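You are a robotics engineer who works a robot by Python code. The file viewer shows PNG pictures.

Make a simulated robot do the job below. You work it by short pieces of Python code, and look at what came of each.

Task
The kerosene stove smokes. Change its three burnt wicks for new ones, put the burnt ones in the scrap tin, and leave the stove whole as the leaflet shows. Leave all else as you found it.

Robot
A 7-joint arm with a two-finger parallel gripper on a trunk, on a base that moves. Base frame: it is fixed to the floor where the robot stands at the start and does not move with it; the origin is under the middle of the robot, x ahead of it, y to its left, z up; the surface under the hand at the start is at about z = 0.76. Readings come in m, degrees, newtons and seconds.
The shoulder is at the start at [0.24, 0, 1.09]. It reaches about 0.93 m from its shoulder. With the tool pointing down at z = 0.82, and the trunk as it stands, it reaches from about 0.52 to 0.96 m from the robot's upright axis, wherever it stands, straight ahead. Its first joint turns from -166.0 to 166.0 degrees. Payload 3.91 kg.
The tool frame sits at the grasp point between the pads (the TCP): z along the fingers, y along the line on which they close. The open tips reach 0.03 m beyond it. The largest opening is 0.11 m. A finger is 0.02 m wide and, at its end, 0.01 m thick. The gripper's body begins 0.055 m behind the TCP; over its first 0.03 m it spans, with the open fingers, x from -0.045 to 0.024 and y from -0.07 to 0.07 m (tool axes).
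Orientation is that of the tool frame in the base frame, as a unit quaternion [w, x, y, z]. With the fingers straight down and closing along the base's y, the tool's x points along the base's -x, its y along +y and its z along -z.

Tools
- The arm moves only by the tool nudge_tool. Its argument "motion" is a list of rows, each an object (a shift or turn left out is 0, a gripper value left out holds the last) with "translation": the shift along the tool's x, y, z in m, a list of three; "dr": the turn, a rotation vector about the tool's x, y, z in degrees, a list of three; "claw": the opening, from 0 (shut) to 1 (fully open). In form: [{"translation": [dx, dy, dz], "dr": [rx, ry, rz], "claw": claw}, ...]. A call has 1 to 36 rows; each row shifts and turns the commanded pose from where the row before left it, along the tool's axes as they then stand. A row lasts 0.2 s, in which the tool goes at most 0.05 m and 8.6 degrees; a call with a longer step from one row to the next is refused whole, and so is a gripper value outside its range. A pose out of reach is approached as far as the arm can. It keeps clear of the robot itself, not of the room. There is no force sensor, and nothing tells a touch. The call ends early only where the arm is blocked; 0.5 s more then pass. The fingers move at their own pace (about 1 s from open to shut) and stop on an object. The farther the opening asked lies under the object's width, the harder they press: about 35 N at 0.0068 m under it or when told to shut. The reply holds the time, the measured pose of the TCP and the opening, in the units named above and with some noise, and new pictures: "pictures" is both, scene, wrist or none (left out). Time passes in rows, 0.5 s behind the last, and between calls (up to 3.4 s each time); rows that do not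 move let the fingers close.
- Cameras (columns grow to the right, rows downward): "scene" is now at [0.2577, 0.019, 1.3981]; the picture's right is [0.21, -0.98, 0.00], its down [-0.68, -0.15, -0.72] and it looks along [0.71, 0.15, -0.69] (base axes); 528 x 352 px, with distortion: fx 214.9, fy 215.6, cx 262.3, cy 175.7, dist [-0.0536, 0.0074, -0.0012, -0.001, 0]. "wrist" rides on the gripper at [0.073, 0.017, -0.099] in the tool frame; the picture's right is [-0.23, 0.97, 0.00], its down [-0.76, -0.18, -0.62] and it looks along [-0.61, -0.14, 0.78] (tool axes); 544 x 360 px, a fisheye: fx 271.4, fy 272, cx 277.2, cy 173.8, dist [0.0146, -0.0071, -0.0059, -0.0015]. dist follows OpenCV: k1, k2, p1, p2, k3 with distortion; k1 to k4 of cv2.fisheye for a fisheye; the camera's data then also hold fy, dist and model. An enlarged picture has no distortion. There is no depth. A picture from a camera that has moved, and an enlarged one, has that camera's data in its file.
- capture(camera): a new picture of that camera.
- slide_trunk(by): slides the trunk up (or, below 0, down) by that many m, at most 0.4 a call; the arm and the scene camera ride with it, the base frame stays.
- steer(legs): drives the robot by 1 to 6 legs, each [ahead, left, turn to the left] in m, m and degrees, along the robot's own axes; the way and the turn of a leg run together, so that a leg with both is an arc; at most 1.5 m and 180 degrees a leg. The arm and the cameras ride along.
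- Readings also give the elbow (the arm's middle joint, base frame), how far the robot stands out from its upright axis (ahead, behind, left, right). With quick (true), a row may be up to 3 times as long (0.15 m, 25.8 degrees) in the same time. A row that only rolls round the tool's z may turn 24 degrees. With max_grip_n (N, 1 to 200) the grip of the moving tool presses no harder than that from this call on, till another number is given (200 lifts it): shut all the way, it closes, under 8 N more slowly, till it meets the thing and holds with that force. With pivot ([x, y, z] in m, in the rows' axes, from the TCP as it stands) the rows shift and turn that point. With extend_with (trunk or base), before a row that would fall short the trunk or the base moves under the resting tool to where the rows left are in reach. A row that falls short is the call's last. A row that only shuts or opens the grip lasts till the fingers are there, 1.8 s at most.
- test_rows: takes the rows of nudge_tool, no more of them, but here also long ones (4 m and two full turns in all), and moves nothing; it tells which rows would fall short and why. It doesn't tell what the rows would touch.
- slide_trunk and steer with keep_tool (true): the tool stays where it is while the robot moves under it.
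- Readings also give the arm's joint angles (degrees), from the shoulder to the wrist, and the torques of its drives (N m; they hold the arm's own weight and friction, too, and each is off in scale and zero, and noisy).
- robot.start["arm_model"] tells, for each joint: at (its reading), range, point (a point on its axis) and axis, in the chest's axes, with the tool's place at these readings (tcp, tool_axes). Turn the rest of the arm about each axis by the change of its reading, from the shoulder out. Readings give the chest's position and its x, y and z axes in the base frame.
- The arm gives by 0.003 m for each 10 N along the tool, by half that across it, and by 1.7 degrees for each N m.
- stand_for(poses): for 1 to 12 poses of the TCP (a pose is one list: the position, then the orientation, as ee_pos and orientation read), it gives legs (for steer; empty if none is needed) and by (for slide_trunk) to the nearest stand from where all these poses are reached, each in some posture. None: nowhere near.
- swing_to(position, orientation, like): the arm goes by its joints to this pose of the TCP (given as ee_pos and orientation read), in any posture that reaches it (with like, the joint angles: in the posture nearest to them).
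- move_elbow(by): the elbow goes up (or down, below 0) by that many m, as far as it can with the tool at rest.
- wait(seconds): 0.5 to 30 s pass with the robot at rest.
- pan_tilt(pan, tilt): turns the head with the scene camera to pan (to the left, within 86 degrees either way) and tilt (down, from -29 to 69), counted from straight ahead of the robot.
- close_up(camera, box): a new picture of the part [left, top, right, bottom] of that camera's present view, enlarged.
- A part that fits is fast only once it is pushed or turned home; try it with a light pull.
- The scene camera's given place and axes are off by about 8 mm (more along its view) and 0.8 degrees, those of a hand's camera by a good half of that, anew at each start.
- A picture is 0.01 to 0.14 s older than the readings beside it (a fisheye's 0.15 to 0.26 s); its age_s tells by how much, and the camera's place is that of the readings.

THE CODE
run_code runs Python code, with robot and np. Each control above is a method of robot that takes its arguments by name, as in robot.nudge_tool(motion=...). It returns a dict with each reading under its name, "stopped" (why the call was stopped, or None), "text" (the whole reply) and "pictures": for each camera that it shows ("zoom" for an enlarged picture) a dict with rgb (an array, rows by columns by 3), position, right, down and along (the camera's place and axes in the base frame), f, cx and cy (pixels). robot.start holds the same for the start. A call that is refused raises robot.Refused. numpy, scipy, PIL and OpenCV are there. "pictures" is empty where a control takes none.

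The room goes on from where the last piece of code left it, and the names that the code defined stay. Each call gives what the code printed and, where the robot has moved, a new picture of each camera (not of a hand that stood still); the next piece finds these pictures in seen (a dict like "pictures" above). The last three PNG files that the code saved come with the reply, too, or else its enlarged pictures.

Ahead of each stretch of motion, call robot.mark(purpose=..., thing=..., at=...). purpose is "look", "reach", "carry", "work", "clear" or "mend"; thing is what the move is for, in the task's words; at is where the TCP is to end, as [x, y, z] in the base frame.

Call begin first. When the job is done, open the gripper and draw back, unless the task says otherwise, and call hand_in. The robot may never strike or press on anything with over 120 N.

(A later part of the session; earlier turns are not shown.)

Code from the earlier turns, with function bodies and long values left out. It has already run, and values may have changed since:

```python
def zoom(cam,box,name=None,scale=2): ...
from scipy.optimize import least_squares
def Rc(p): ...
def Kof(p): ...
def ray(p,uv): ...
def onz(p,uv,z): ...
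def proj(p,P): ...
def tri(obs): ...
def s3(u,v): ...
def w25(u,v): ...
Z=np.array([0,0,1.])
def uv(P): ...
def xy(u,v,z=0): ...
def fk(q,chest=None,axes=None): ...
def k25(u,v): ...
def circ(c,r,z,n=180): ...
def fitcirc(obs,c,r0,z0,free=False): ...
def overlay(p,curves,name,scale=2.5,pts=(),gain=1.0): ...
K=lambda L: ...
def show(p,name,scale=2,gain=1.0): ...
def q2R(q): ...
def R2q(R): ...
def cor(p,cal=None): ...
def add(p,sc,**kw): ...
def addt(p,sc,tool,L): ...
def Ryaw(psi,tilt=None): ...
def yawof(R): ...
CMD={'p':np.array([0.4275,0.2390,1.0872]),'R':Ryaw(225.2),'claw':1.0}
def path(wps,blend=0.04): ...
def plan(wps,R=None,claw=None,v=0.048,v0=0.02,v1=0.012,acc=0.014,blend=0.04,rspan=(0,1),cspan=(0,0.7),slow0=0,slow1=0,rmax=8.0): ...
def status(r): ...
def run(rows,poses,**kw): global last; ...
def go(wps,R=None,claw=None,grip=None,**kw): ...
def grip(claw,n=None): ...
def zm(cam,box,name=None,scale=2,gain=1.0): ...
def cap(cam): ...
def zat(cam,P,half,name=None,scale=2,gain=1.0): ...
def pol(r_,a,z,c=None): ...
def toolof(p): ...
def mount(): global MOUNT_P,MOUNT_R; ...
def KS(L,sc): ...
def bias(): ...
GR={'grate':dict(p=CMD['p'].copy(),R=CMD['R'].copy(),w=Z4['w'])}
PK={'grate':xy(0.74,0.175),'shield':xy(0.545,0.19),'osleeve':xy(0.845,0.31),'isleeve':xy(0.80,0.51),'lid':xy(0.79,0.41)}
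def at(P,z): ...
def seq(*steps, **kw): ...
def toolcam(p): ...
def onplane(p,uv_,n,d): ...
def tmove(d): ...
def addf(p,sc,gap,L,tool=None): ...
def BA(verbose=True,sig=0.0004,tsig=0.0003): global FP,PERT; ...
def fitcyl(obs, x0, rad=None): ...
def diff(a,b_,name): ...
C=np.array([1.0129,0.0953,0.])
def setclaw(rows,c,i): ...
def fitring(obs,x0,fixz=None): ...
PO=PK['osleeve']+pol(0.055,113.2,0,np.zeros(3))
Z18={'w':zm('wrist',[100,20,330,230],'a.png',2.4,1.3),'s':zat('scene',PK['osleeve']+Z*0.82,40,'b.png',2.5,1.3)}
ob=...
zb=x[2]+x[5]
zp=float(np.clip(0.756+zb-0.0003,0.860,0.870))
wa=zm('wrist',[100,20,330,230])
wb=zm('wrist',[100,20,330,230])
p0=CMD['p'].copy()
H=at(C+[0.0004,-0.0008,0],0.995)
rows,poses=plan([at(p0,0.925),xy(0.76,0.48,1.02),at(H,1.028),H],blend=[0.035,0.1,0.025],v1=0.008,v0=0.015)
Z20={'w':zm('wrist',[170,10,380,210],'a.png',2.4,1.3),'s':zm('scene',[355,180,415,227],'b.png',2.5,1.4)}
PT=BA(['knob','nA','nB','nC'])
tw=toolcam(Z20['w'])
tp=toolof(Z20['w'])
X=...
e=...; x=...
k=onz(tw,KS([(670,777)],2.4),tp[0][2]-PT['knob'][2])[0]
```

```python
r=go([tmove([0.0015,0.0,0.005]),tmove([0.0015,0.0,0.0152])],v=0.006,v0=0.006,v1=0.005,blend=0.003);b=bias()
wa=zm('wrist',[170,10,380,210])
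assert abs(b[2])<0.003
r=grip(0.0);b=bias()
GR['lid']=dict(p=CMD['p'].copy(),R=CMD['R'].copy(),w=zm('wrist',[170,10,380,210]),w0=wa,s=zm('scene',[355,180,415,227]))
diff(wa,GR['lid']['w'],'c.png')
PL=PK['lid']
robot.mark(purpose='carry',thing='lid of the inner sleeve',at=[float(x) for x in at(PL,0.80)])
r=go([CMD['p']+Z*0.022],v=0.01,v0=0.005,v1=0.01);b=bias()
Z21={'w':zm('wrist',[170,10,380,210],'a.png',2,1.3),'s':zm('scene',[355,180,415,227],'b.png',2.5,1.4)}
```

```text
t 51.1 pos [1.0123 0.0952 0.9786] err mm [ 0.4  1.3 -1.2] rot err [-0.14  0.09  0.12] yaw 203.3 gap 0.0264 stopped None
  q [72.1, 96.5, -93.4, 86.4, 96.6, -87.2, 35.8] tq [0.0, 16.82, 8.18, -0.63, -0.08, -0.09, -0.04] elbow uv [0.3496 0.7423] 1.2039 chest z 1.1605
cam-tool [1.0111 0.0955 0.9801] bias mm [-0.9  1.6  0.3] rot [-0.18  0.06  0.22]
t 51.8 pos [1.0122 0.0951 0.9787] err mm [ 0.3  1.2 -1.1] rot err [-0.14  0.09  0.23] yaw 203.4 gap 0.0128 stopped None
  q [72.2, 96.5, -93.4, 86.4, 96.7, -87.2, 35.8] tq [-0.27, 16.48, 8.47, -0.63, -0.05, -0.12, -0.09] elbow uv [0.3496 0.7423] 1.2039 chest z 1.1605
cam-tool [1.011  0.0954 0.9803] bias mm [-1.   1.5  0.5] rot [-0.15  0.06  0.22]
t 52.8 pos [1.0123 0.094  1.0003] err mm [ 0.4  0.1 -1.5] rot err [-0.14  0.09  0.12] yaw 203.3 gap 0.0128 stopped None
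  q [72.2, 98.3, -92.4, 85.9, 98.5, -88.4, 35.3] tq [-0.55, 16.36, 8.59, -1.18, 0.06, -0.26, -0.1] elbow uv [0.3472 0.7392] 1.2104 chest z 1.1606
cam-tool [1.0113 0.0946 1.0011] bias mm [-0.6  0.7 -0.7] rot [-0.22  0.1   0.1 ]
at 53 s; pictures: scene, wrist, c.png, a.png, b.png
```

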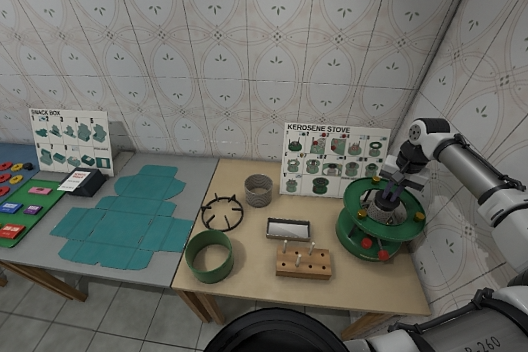

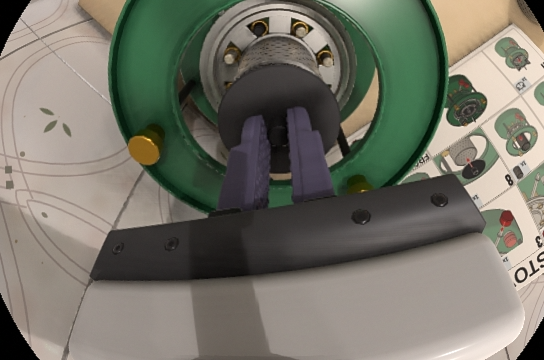

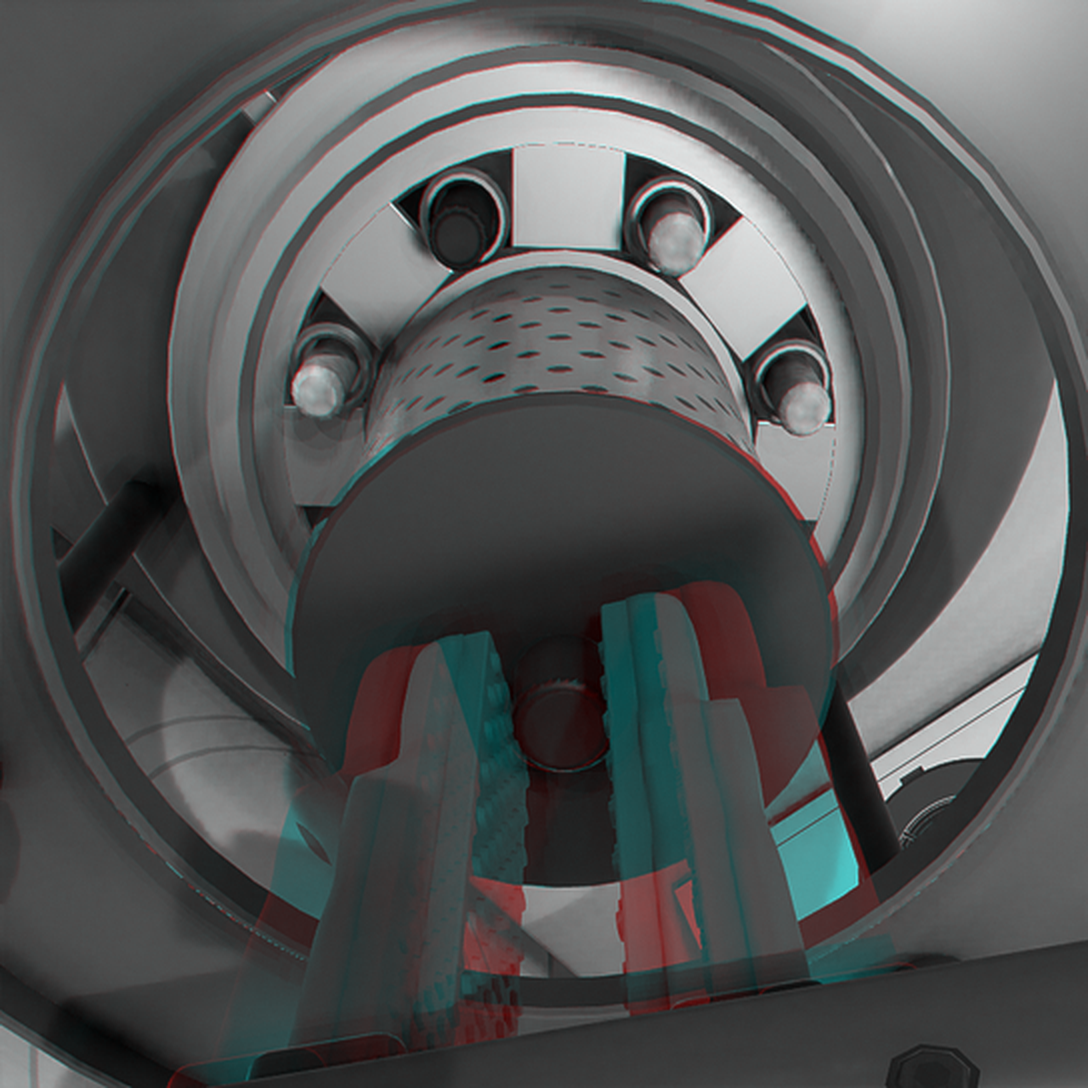

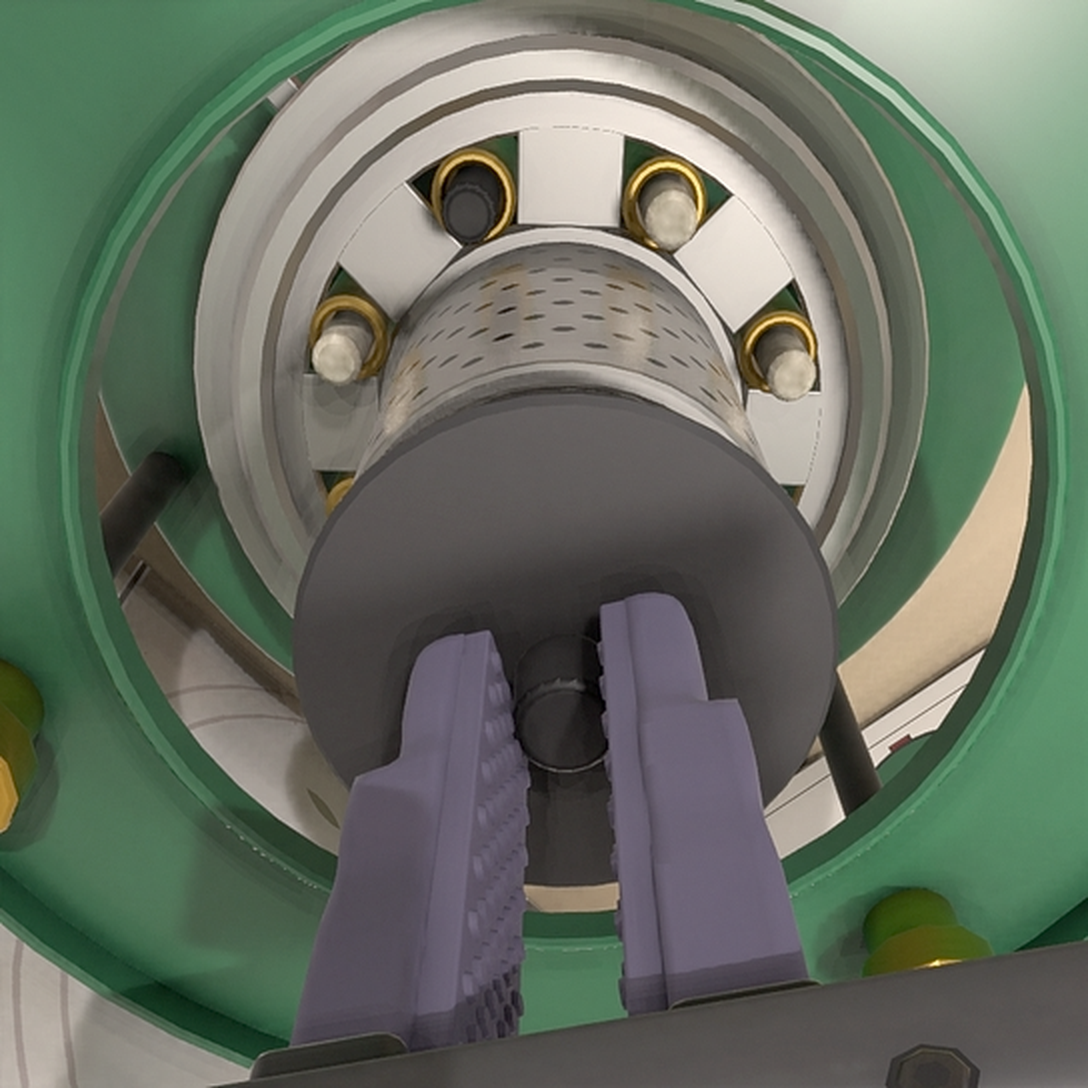

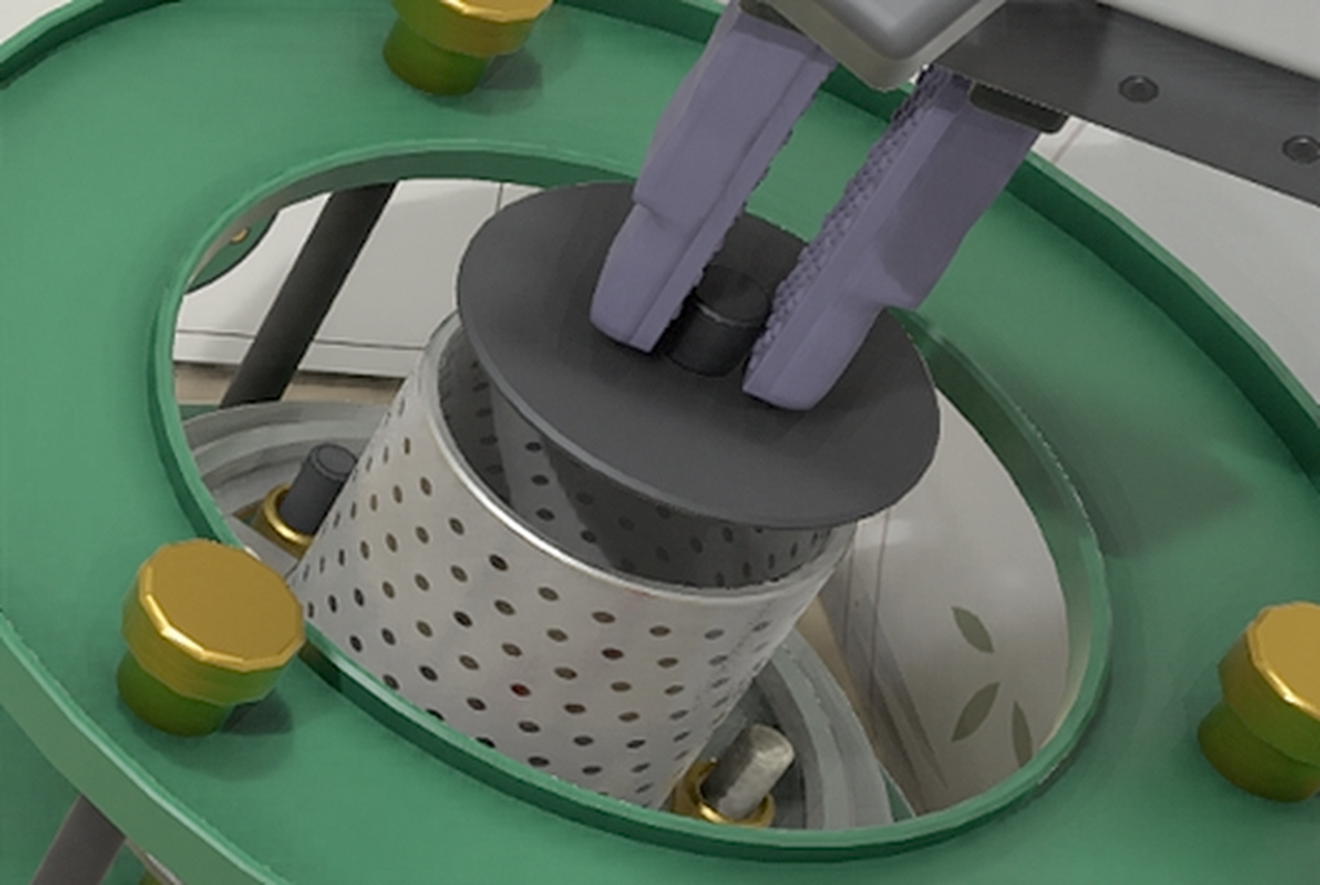

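```python
PK['lid']=xy(0.79,0.44);PK['isleeve']=xy(0.80,0.535);PL=PK['lid']
robot.mark(purpose='carry',thing='lid of the inner sleeve',at=[float(x) for x in at(PL,0.80)])
p0=CMD['p'].copy()
wps=[at(p0,1.03),at(p0+(PL-p0)*0.7,1.025),at(PL,0.94),at(PL,0.812)]
r=go(wps,blend=[0.025,0.06,0.05],v0=0.015,v1=0.01);b=bias()
Z22={'w':zm('wrist',[170,10,380,210],'a.png',2,1.3),'s':zat('scene',PL+Z*0.78,24,'b.png',2.5,1.3)}
Z22['st']=zm('scene',[355,180,415,227],'c.png',2.5,1.4)
```

```text
t 55.5 pos [0.8376 0.3393 0.8119] err mm [-1.5  2.3 -0.1] rot err [-0.14  0.09  0.12] yaw 203.3 gap 0.0128 stopped None
  q [41.2, 85.9, -106.7, 87.2, 86.6, -73.3, 69.0] tq [-0.63, 16.29, 8.11, -0.03, -0.11, -0.08, -0.08] elbow uv [0.5075 0.6366] 1.1235 chest z 1.1586
cam-tool [0.838  0.3394 0.8122] bias mm [-1.1  2.4  0.2] rot [-0.15  0.1   0.13]
at 56 s; pictures: scene, wrist, a.png, b.png, c.png
```

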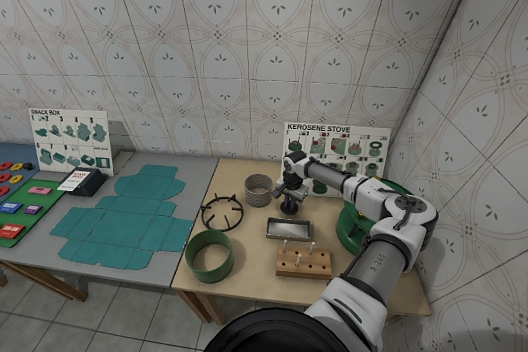

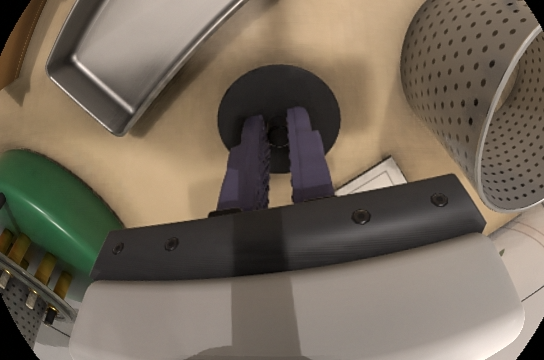

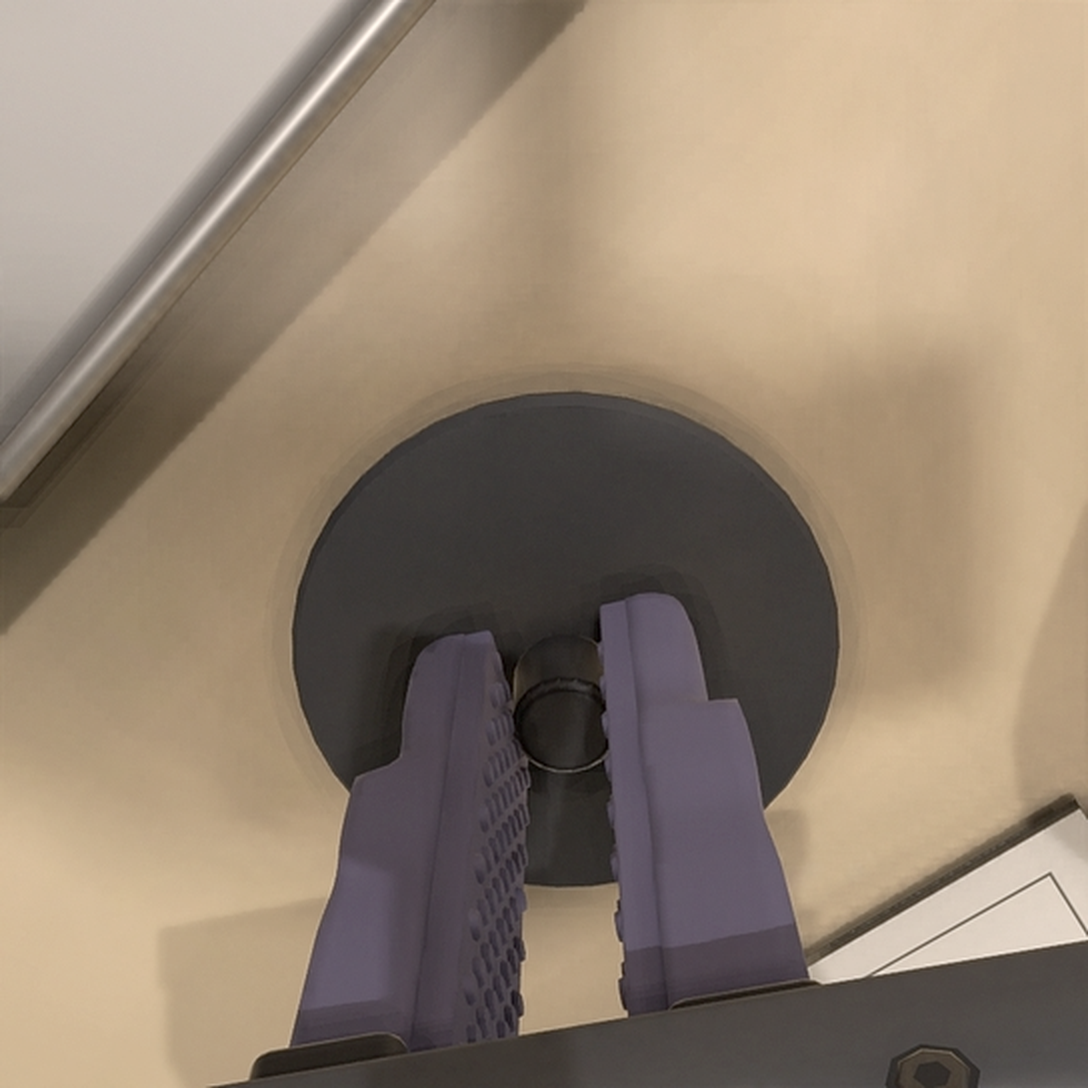

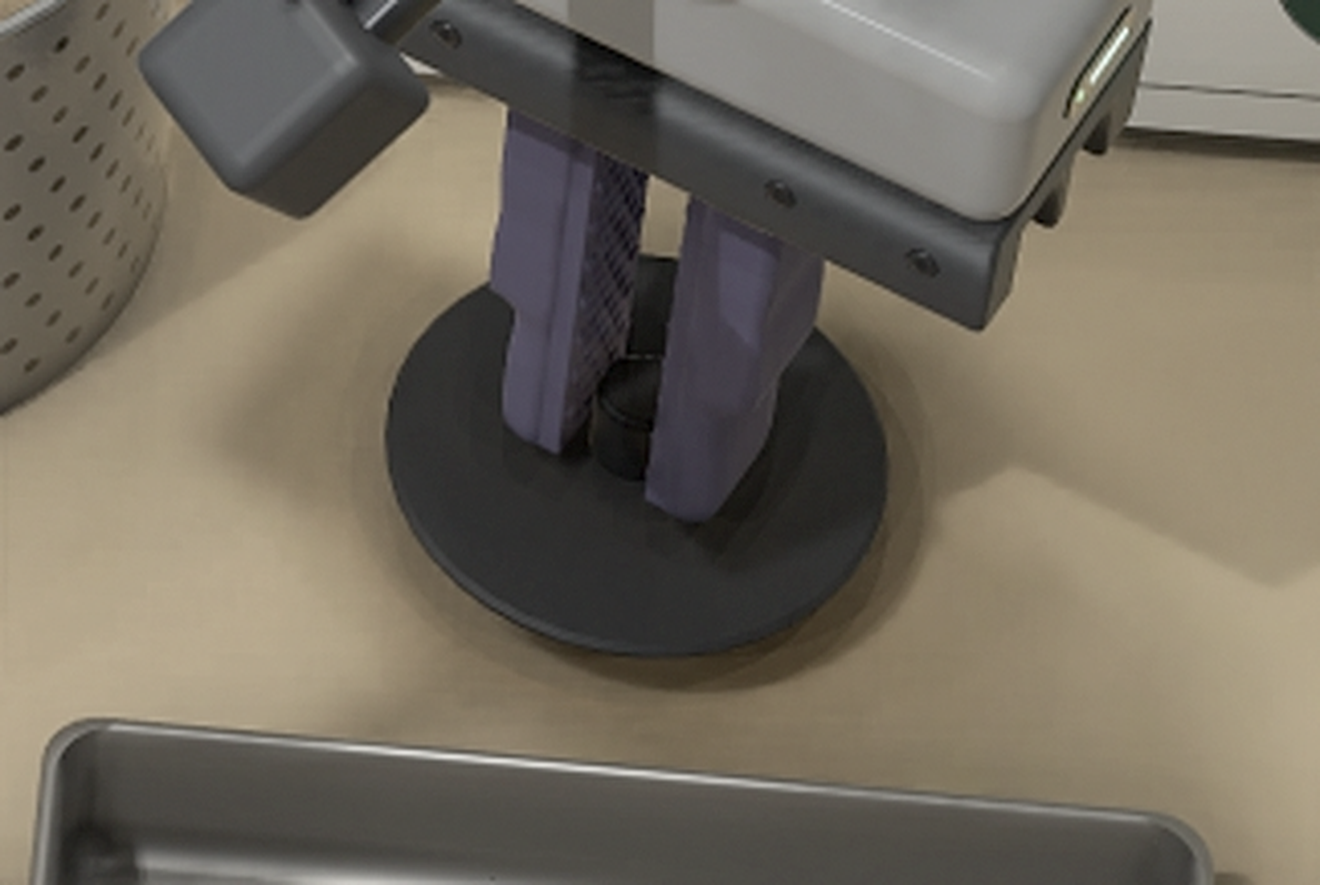

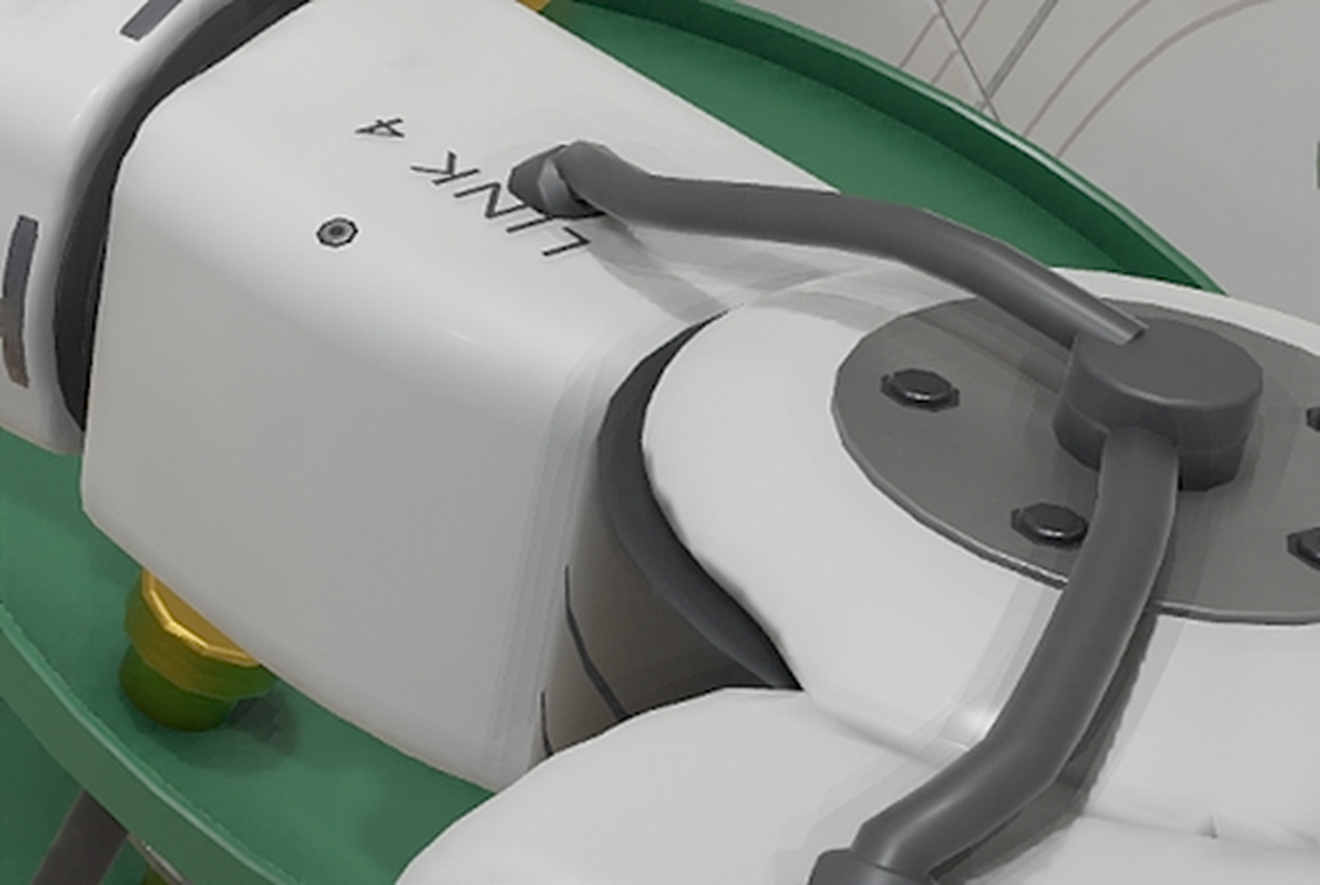

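```python
r=go([at(PL,0.801)],v=0.005,v0=0.005,v1=0.003);b=bias()
wa=zm('wrist',[170,10,380,210]);Z23={'s':zat('scene',PL+Z*0.78,24,'b.png',2.5,1.3),'wside':zm('wrist',[0,200,110,350],'a.png',2,1.4)}
```

```text
t 56.4 pos [0.8386 0.3361 0.8037] err mm [-0.5 -0.9  2.7] rot err [-0.14  0.09  0.12] yaw 203.3 gap 0.0128 stopped None
  q [41.1, 85.0, -107.1, 86.5, 85.9, -72.9, 68.7] tq [-0.99, 13.5, 5.89, -0.13, -0.27, -0.02, -0.01] elbow uv [0.5117 0.6373] 1.1188 chest z 1.1588
cam-tool [0.8387 0.3387 0.8036] bias mm [-0.4  1.7  2.6] rot [-0.17  0.11  0.17]
at 56 s; pictures: scene, wrist, b.png, a.png
```

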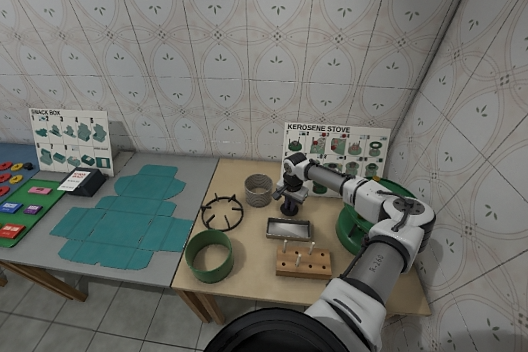

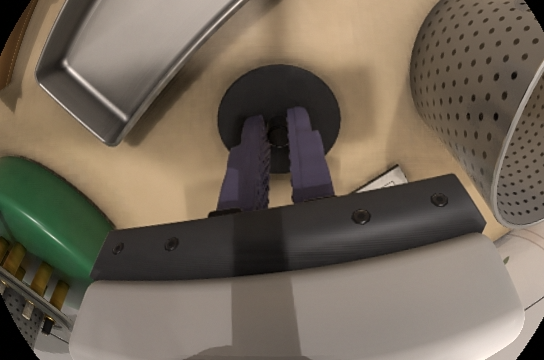

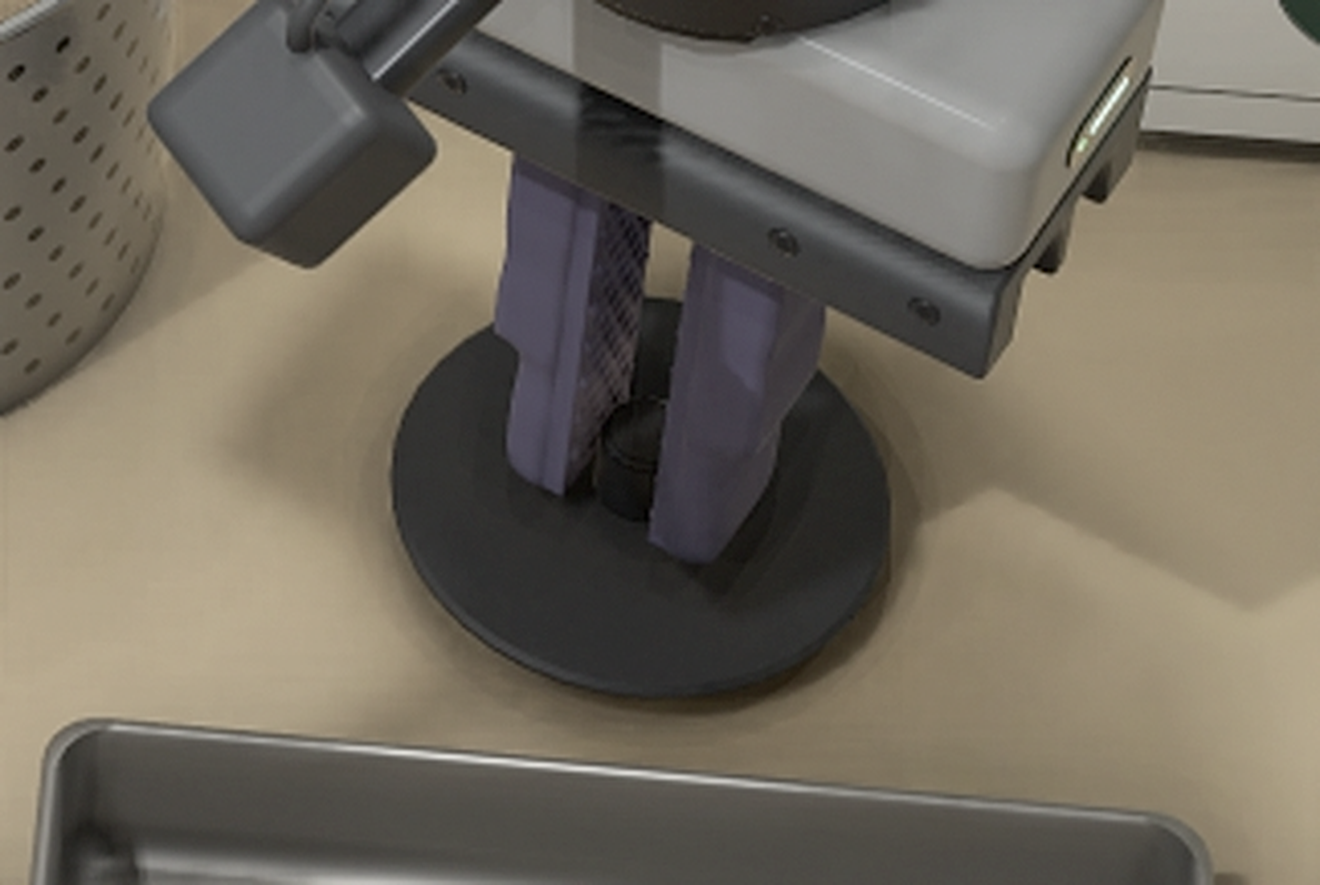

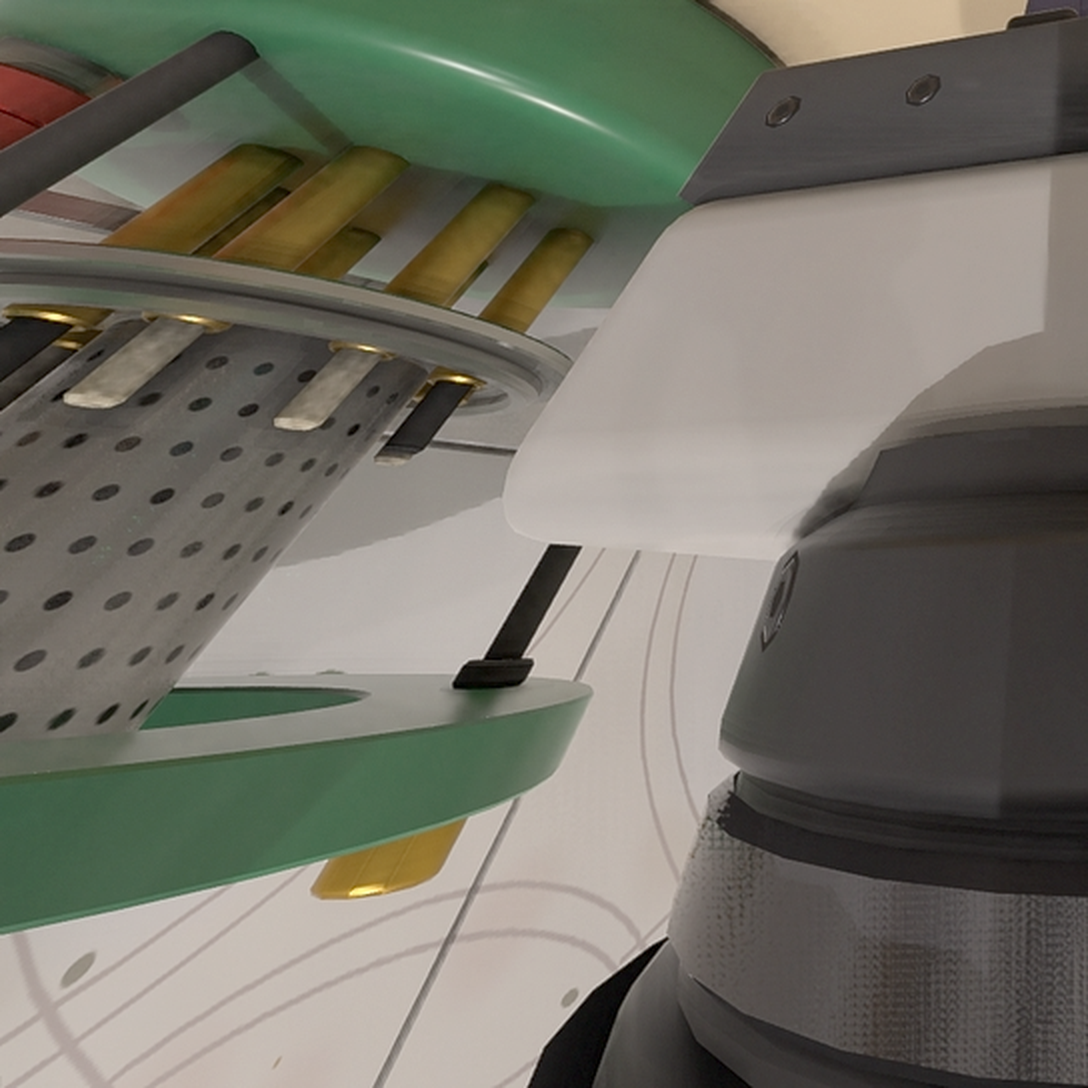

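```python
GR['lid']['park']=at(PL,0.8035)
robot.mark(purpose='clear',thing='lid of the inner sleeve',at=[float(x) for x in at(PL,0.86)])
r=grip(0.026/0.11)
wb=zm('wrist',[170,10,380,210]);GR['lid']['wpark']=wb;diff(wa,wb,'c.png')
p0=CMD['p'].copy()
H=at(C+[0.0004,-0.0008,0],0.985)
robot.mark(purpose='reach',thing='inner sleeve of the stove',at=[float(x) for x in at(H,0.952)])
rows,poses=plan([at(p0,0.94),at(p0+(H-p0)*0.3,1.022),at(H,1.026),H],blend=[0.05,0.05,0.03],v1=0.008,v0=0.015)
r=run(setclaw(rows,0.084/0.11,4),poses);b=bias()
Z24={'w':zm('wrist',[150,10,400,230],'a.png',2.4,1.3),'s':zm('scene',[355,180,415,227],'b.png',2.5,1.4)}
```

```text
t 57.3 pos [0.8391 0.3377 0.8002] err mm [-0.   0.7 -0.8] rot err [-0.14  0.09  0.12] yaw 203.3 gap 0.0257 stopped None
  q [41.1, 84.8, -107.2, 86.5, 85.8, -72.7, 68.7] tq [-0.06, 16.7, 7.94, 0.58, -0.09, -0.11, -0.01] elbow uv [0.5104 0.6365] 1.1152 chest z 1.1585
t 60.4 pos [1.012  0.0959 0.9843] err mm [-1.3  1.4 -0.7] rot err [-0.11 -0.02  0.12] yaw 203.3 gap 0.084 stopped None
  q [71.9, 97.6, -93.6, 86.2, 97.8, -87.1, 35.7] tq [-0.58, 16.24, 8.07, -1.15, -0.12, -0.11, -0.01] elbow uv [0.3534 0.7399] 1.2047 chest z 1.1578
cam-tool [1.0111 0.0969 0.9837] bias mm [-2.2  2.4 -1.3] rot [-0.16  0.06  0.16]
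at 60 s; pictures: scene, wrist, c.png, a.png, b.png
```

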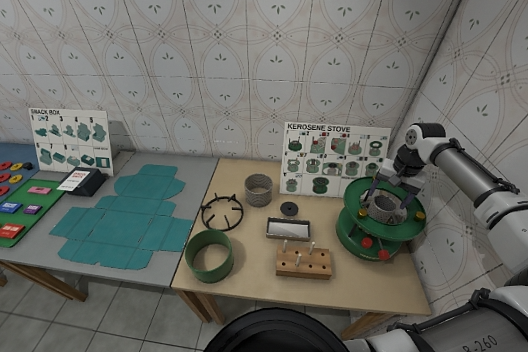

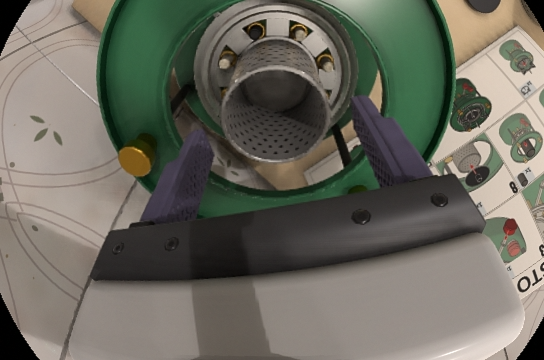

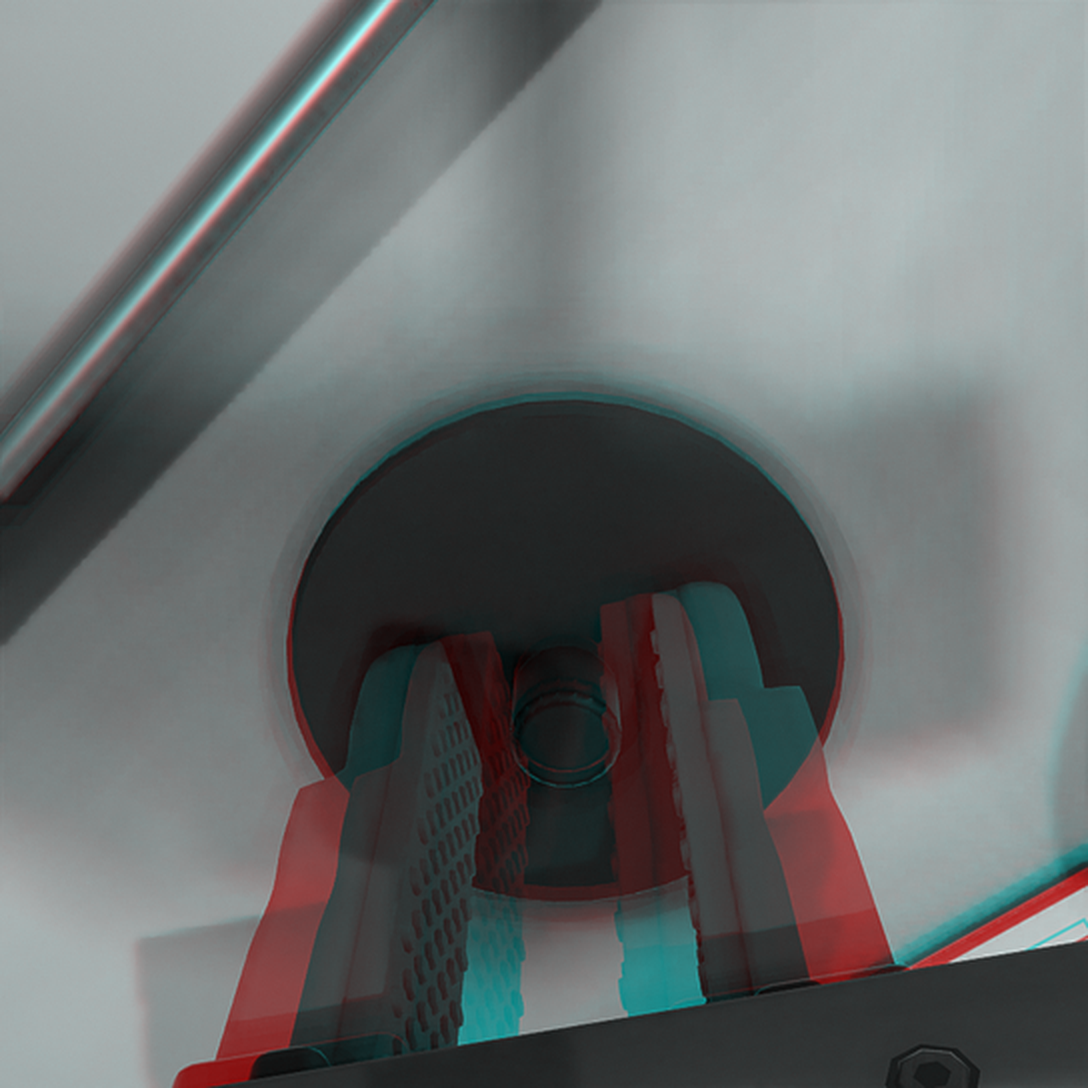

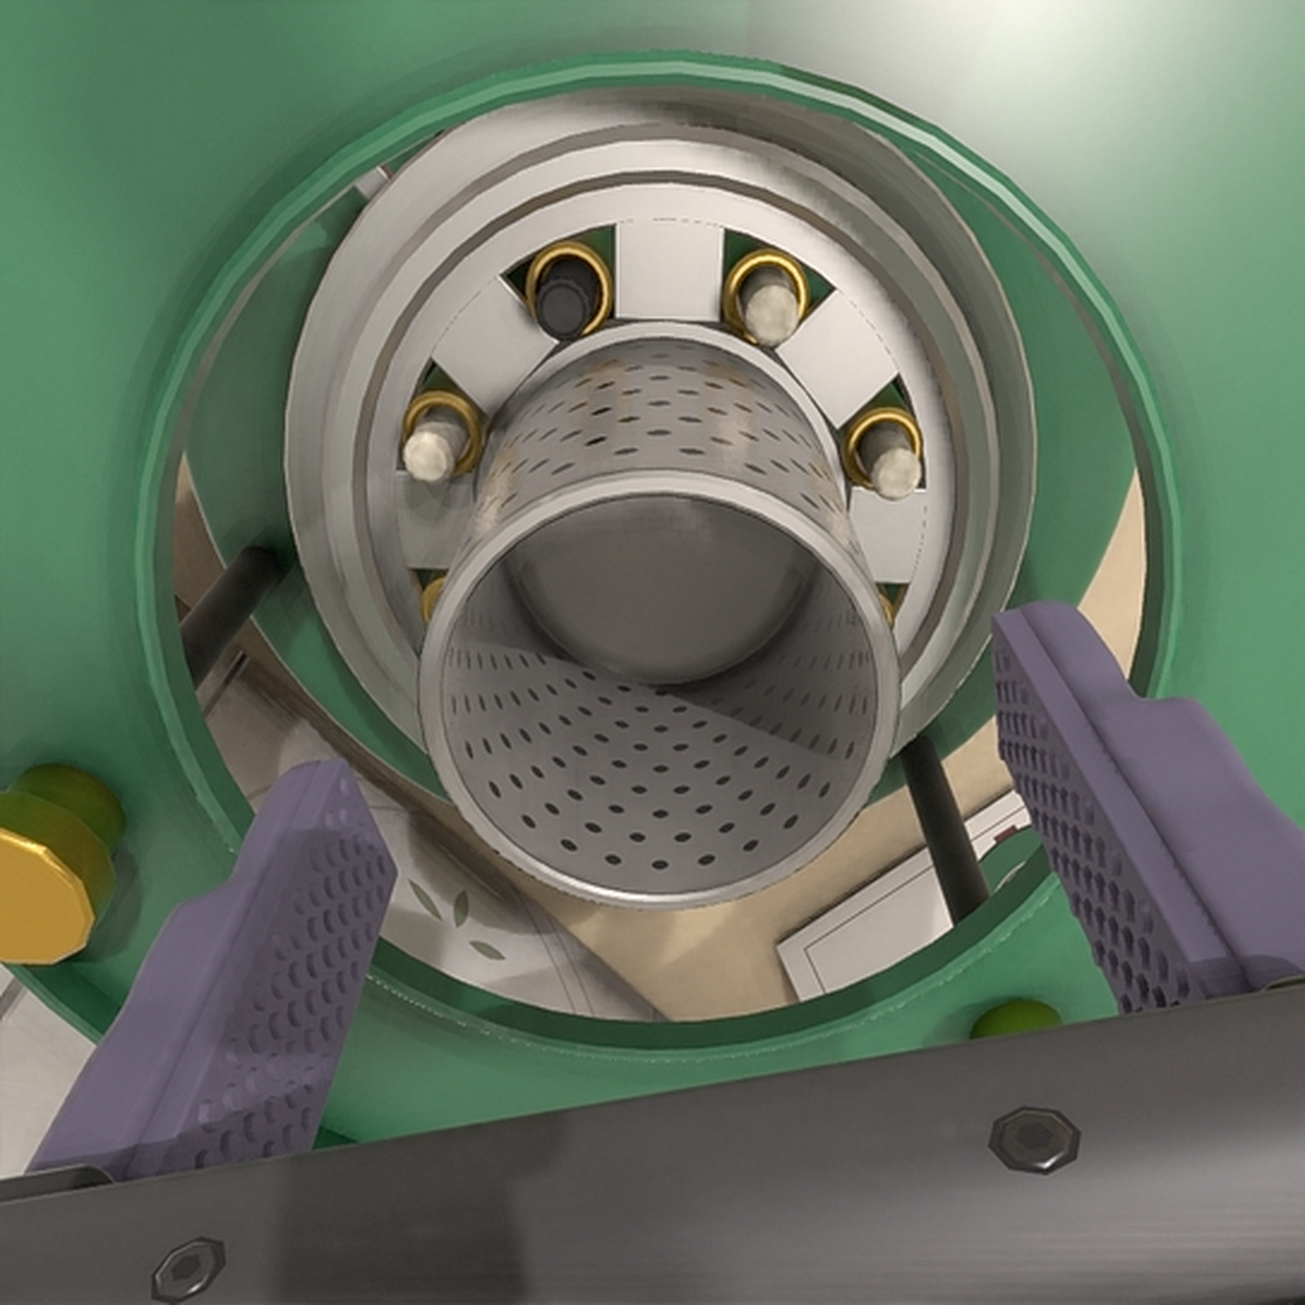

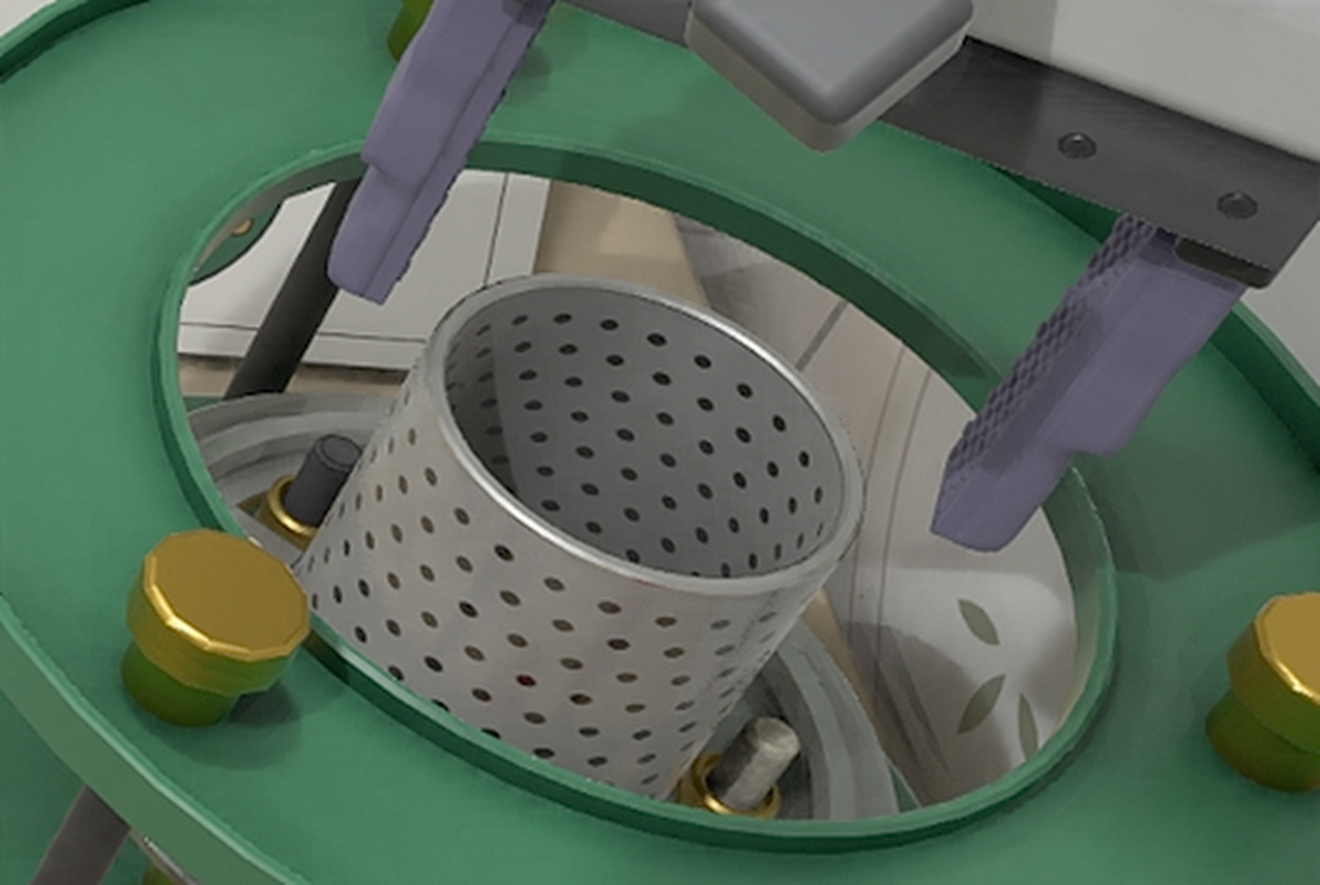

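```python
w,s=cor(Z24['w']),cor(Z24['s']);tp=toolof(Z24['w'])
win=KS([(660,494),(540,528),(460,610),(441,705),(470,805),(550,872),(660,893),(780,862),(855,780),(876,690),(850,595),(770,520)],2.4)
wout=KS([(660,472),(520,513),(440,600),(418,710),(455,820),(660,909),(800,870),(880,780),(900,690),(870,585),(780,500)],2.4)
sin_=K([(560,288),(470,315),(443,380),(480,465),(580,545),(720,575),(820,540),(845,480),(800,390),(690,312)])
x,e=fitcirc([(w,win),(s,sin_)],C,0.032,0.938,True);print(x,e)
xo,e=fitcirc([(w,wout),(s,K([(560,273),(440,320),(863,500),(760,335)]))],C,0.035,0.937,True);print(xo,e)
cin=np.array([x[2],x[3],x[1]]);ct=tp[1].T@(cin-tp[0]);print('in tool',ct*1000)
tw=toolcam(Z24['w'])
for z in (0.044,0.046,0.048):
    P=onz(tw,win,z)[:,:2];s_=least_squares(lambda y:np.hypot(*(P-y[:2]).T)-y[2],[0,0,.03]);print(z,s_.x*1000)
# tube mouths seen from the three hand views
for nm,a_,b_,c_ in [('t0',(569,288),(562,224),(473,196)),('t1',(767,296),(793,233),(665,203)),('t2',(884,449),(933,415),(780,352)),('t7',(442,433),(412,398),(349,336))]:
    add(Z24['w'],2.4,**{nm:a_});add(Z20['w'],2.4,**{nm:b_});add(Z21['w'],2,**{nm:c_})
```

```text
[0.0313 0.9377 1.0127 0.0951] [-0.  -0.4 -0.3 -0.5  0.5  0.3 -0.7 -0.2 -0.4 -0.2  0.2  0.3 -0.5  0.2  0.1  0.2  0.7 -0.5 -0.3  0.5  0.5  0.5]
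[0.0341 0.9388 1.0124 0.0951] [-0.1 -0.4 -0.3 -0.2  0.8 -0.8 -0.1  0.1  0.1  0.2  0.2 -0.5  0.3  0.1  0.5]
in tool [-0.9226 -2.1275 46.0138]
0.044 [ 0.1408 -1.8657 30.7748]
0.046 [-0.8585 -2.1144 31.195 ]
0.048 [-1.8578 -2.3631 31.6151]
at 60 s; pictures: none, as the robot has not moved
```

```python
r=go([tmove([-0.0008,-0.0021,0.008]),tmove([-0.0008,-0.0021,0.0325])],v=0.012,v0=0.008,v1=0.006,blend=0.004);b=bias()
wa=zm('wrist',[150,10,400,230])
assert abs(b[2])<0.003
r=grip(0.058/0.11);b=bias()
GR['isleeve']=dict(p=CMD['p'].copy(),R=CMD['R'].copy(),w=zm('wrist',[150,10,400,230]),w0=wa,s=zm('scene',[355,180,415,227]))
diff(wa,GR['isleeve']['w'],'c.png')
PI=PK['isleeve']
robot.mark(purpose='carry',thing='inner sleeve of the stove',at=[float(x) for x in at(PI,0.852)])
r=go([CMD['p']+Z*0.03],v=0.012,v0=0.005,v1=0.01);b=bias()
Z25={'w':zm('wrist',[150,10,400,230],'a.png',2,1.3),'s':zm('scene',[355,180,415,227],'b.png',2.5,1.4)}
```

```text
t 61.4 pos [1.0158 0.0947 0.9522] err mm [ 0.9  1.8 -0.3] rot err [-0.11 -0.02  0.23] yaw 203.4 gap 0.084 stopped None
  q [71.8, 94.8, -95.2, 85.8, 95.1, -85.3, 35.4] tq [-0.05, 16.7, 8.29, -0.12, -0.07, -0.13, -0.03] elbow uv [0.3532 0.7439] 1.1847 chest z 1.1578
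cam-tool [1.0146 0.0943 0.9534] bias mm [-0.2  1.4  0.9] rot [-0.25  0.01  0.25]
t 62.3 pos [1.0153 0.0946 0.9524] err mm [ 0.4  1.7 -0.1] rot err [-0.11 -0.02  0.23] yaw 203.4 gap 0.0677 stopped None
  q [71.9, 94.8, -95.2, 85.9, 95.1, -85.2, 35.4] tq [-0.02, 17.11, 7.96, -0.83, -0.14, -0.32, -0.04] elbow uv [0.3511 0.7429] 1.1853 chest z 1.1578
cam-tool [1.0142 0.0942 0.9535] bias mm [-0.6  1.3  1. ] rot [-0.2   0.01  0.27]
t 63.3 pos [1.0146 0.0945 0.9827] err mm [-0.3  1.6  0.2] rot err [-0.11 -0.02  0.23] yaw 203.4 gap 0.0677 stopped None
  q [71.9, 97.5, -93.8, 85.6, 97.7, -87.0, 35.1] tq [-0.17, 17.23, 8.79, -1.16, 0.05, -0.19, -0.09] elbow uv [0.351  0.7373] 1.2021 chest z 1.1574
cam-tool [1.014  0.094  0.9835] bias mm [-0.8  1.1  1. ] rot [-0.15 -0.1   0.15]
at 63 s; pictures: scene, wrist, c.png, a.png, b.png
```

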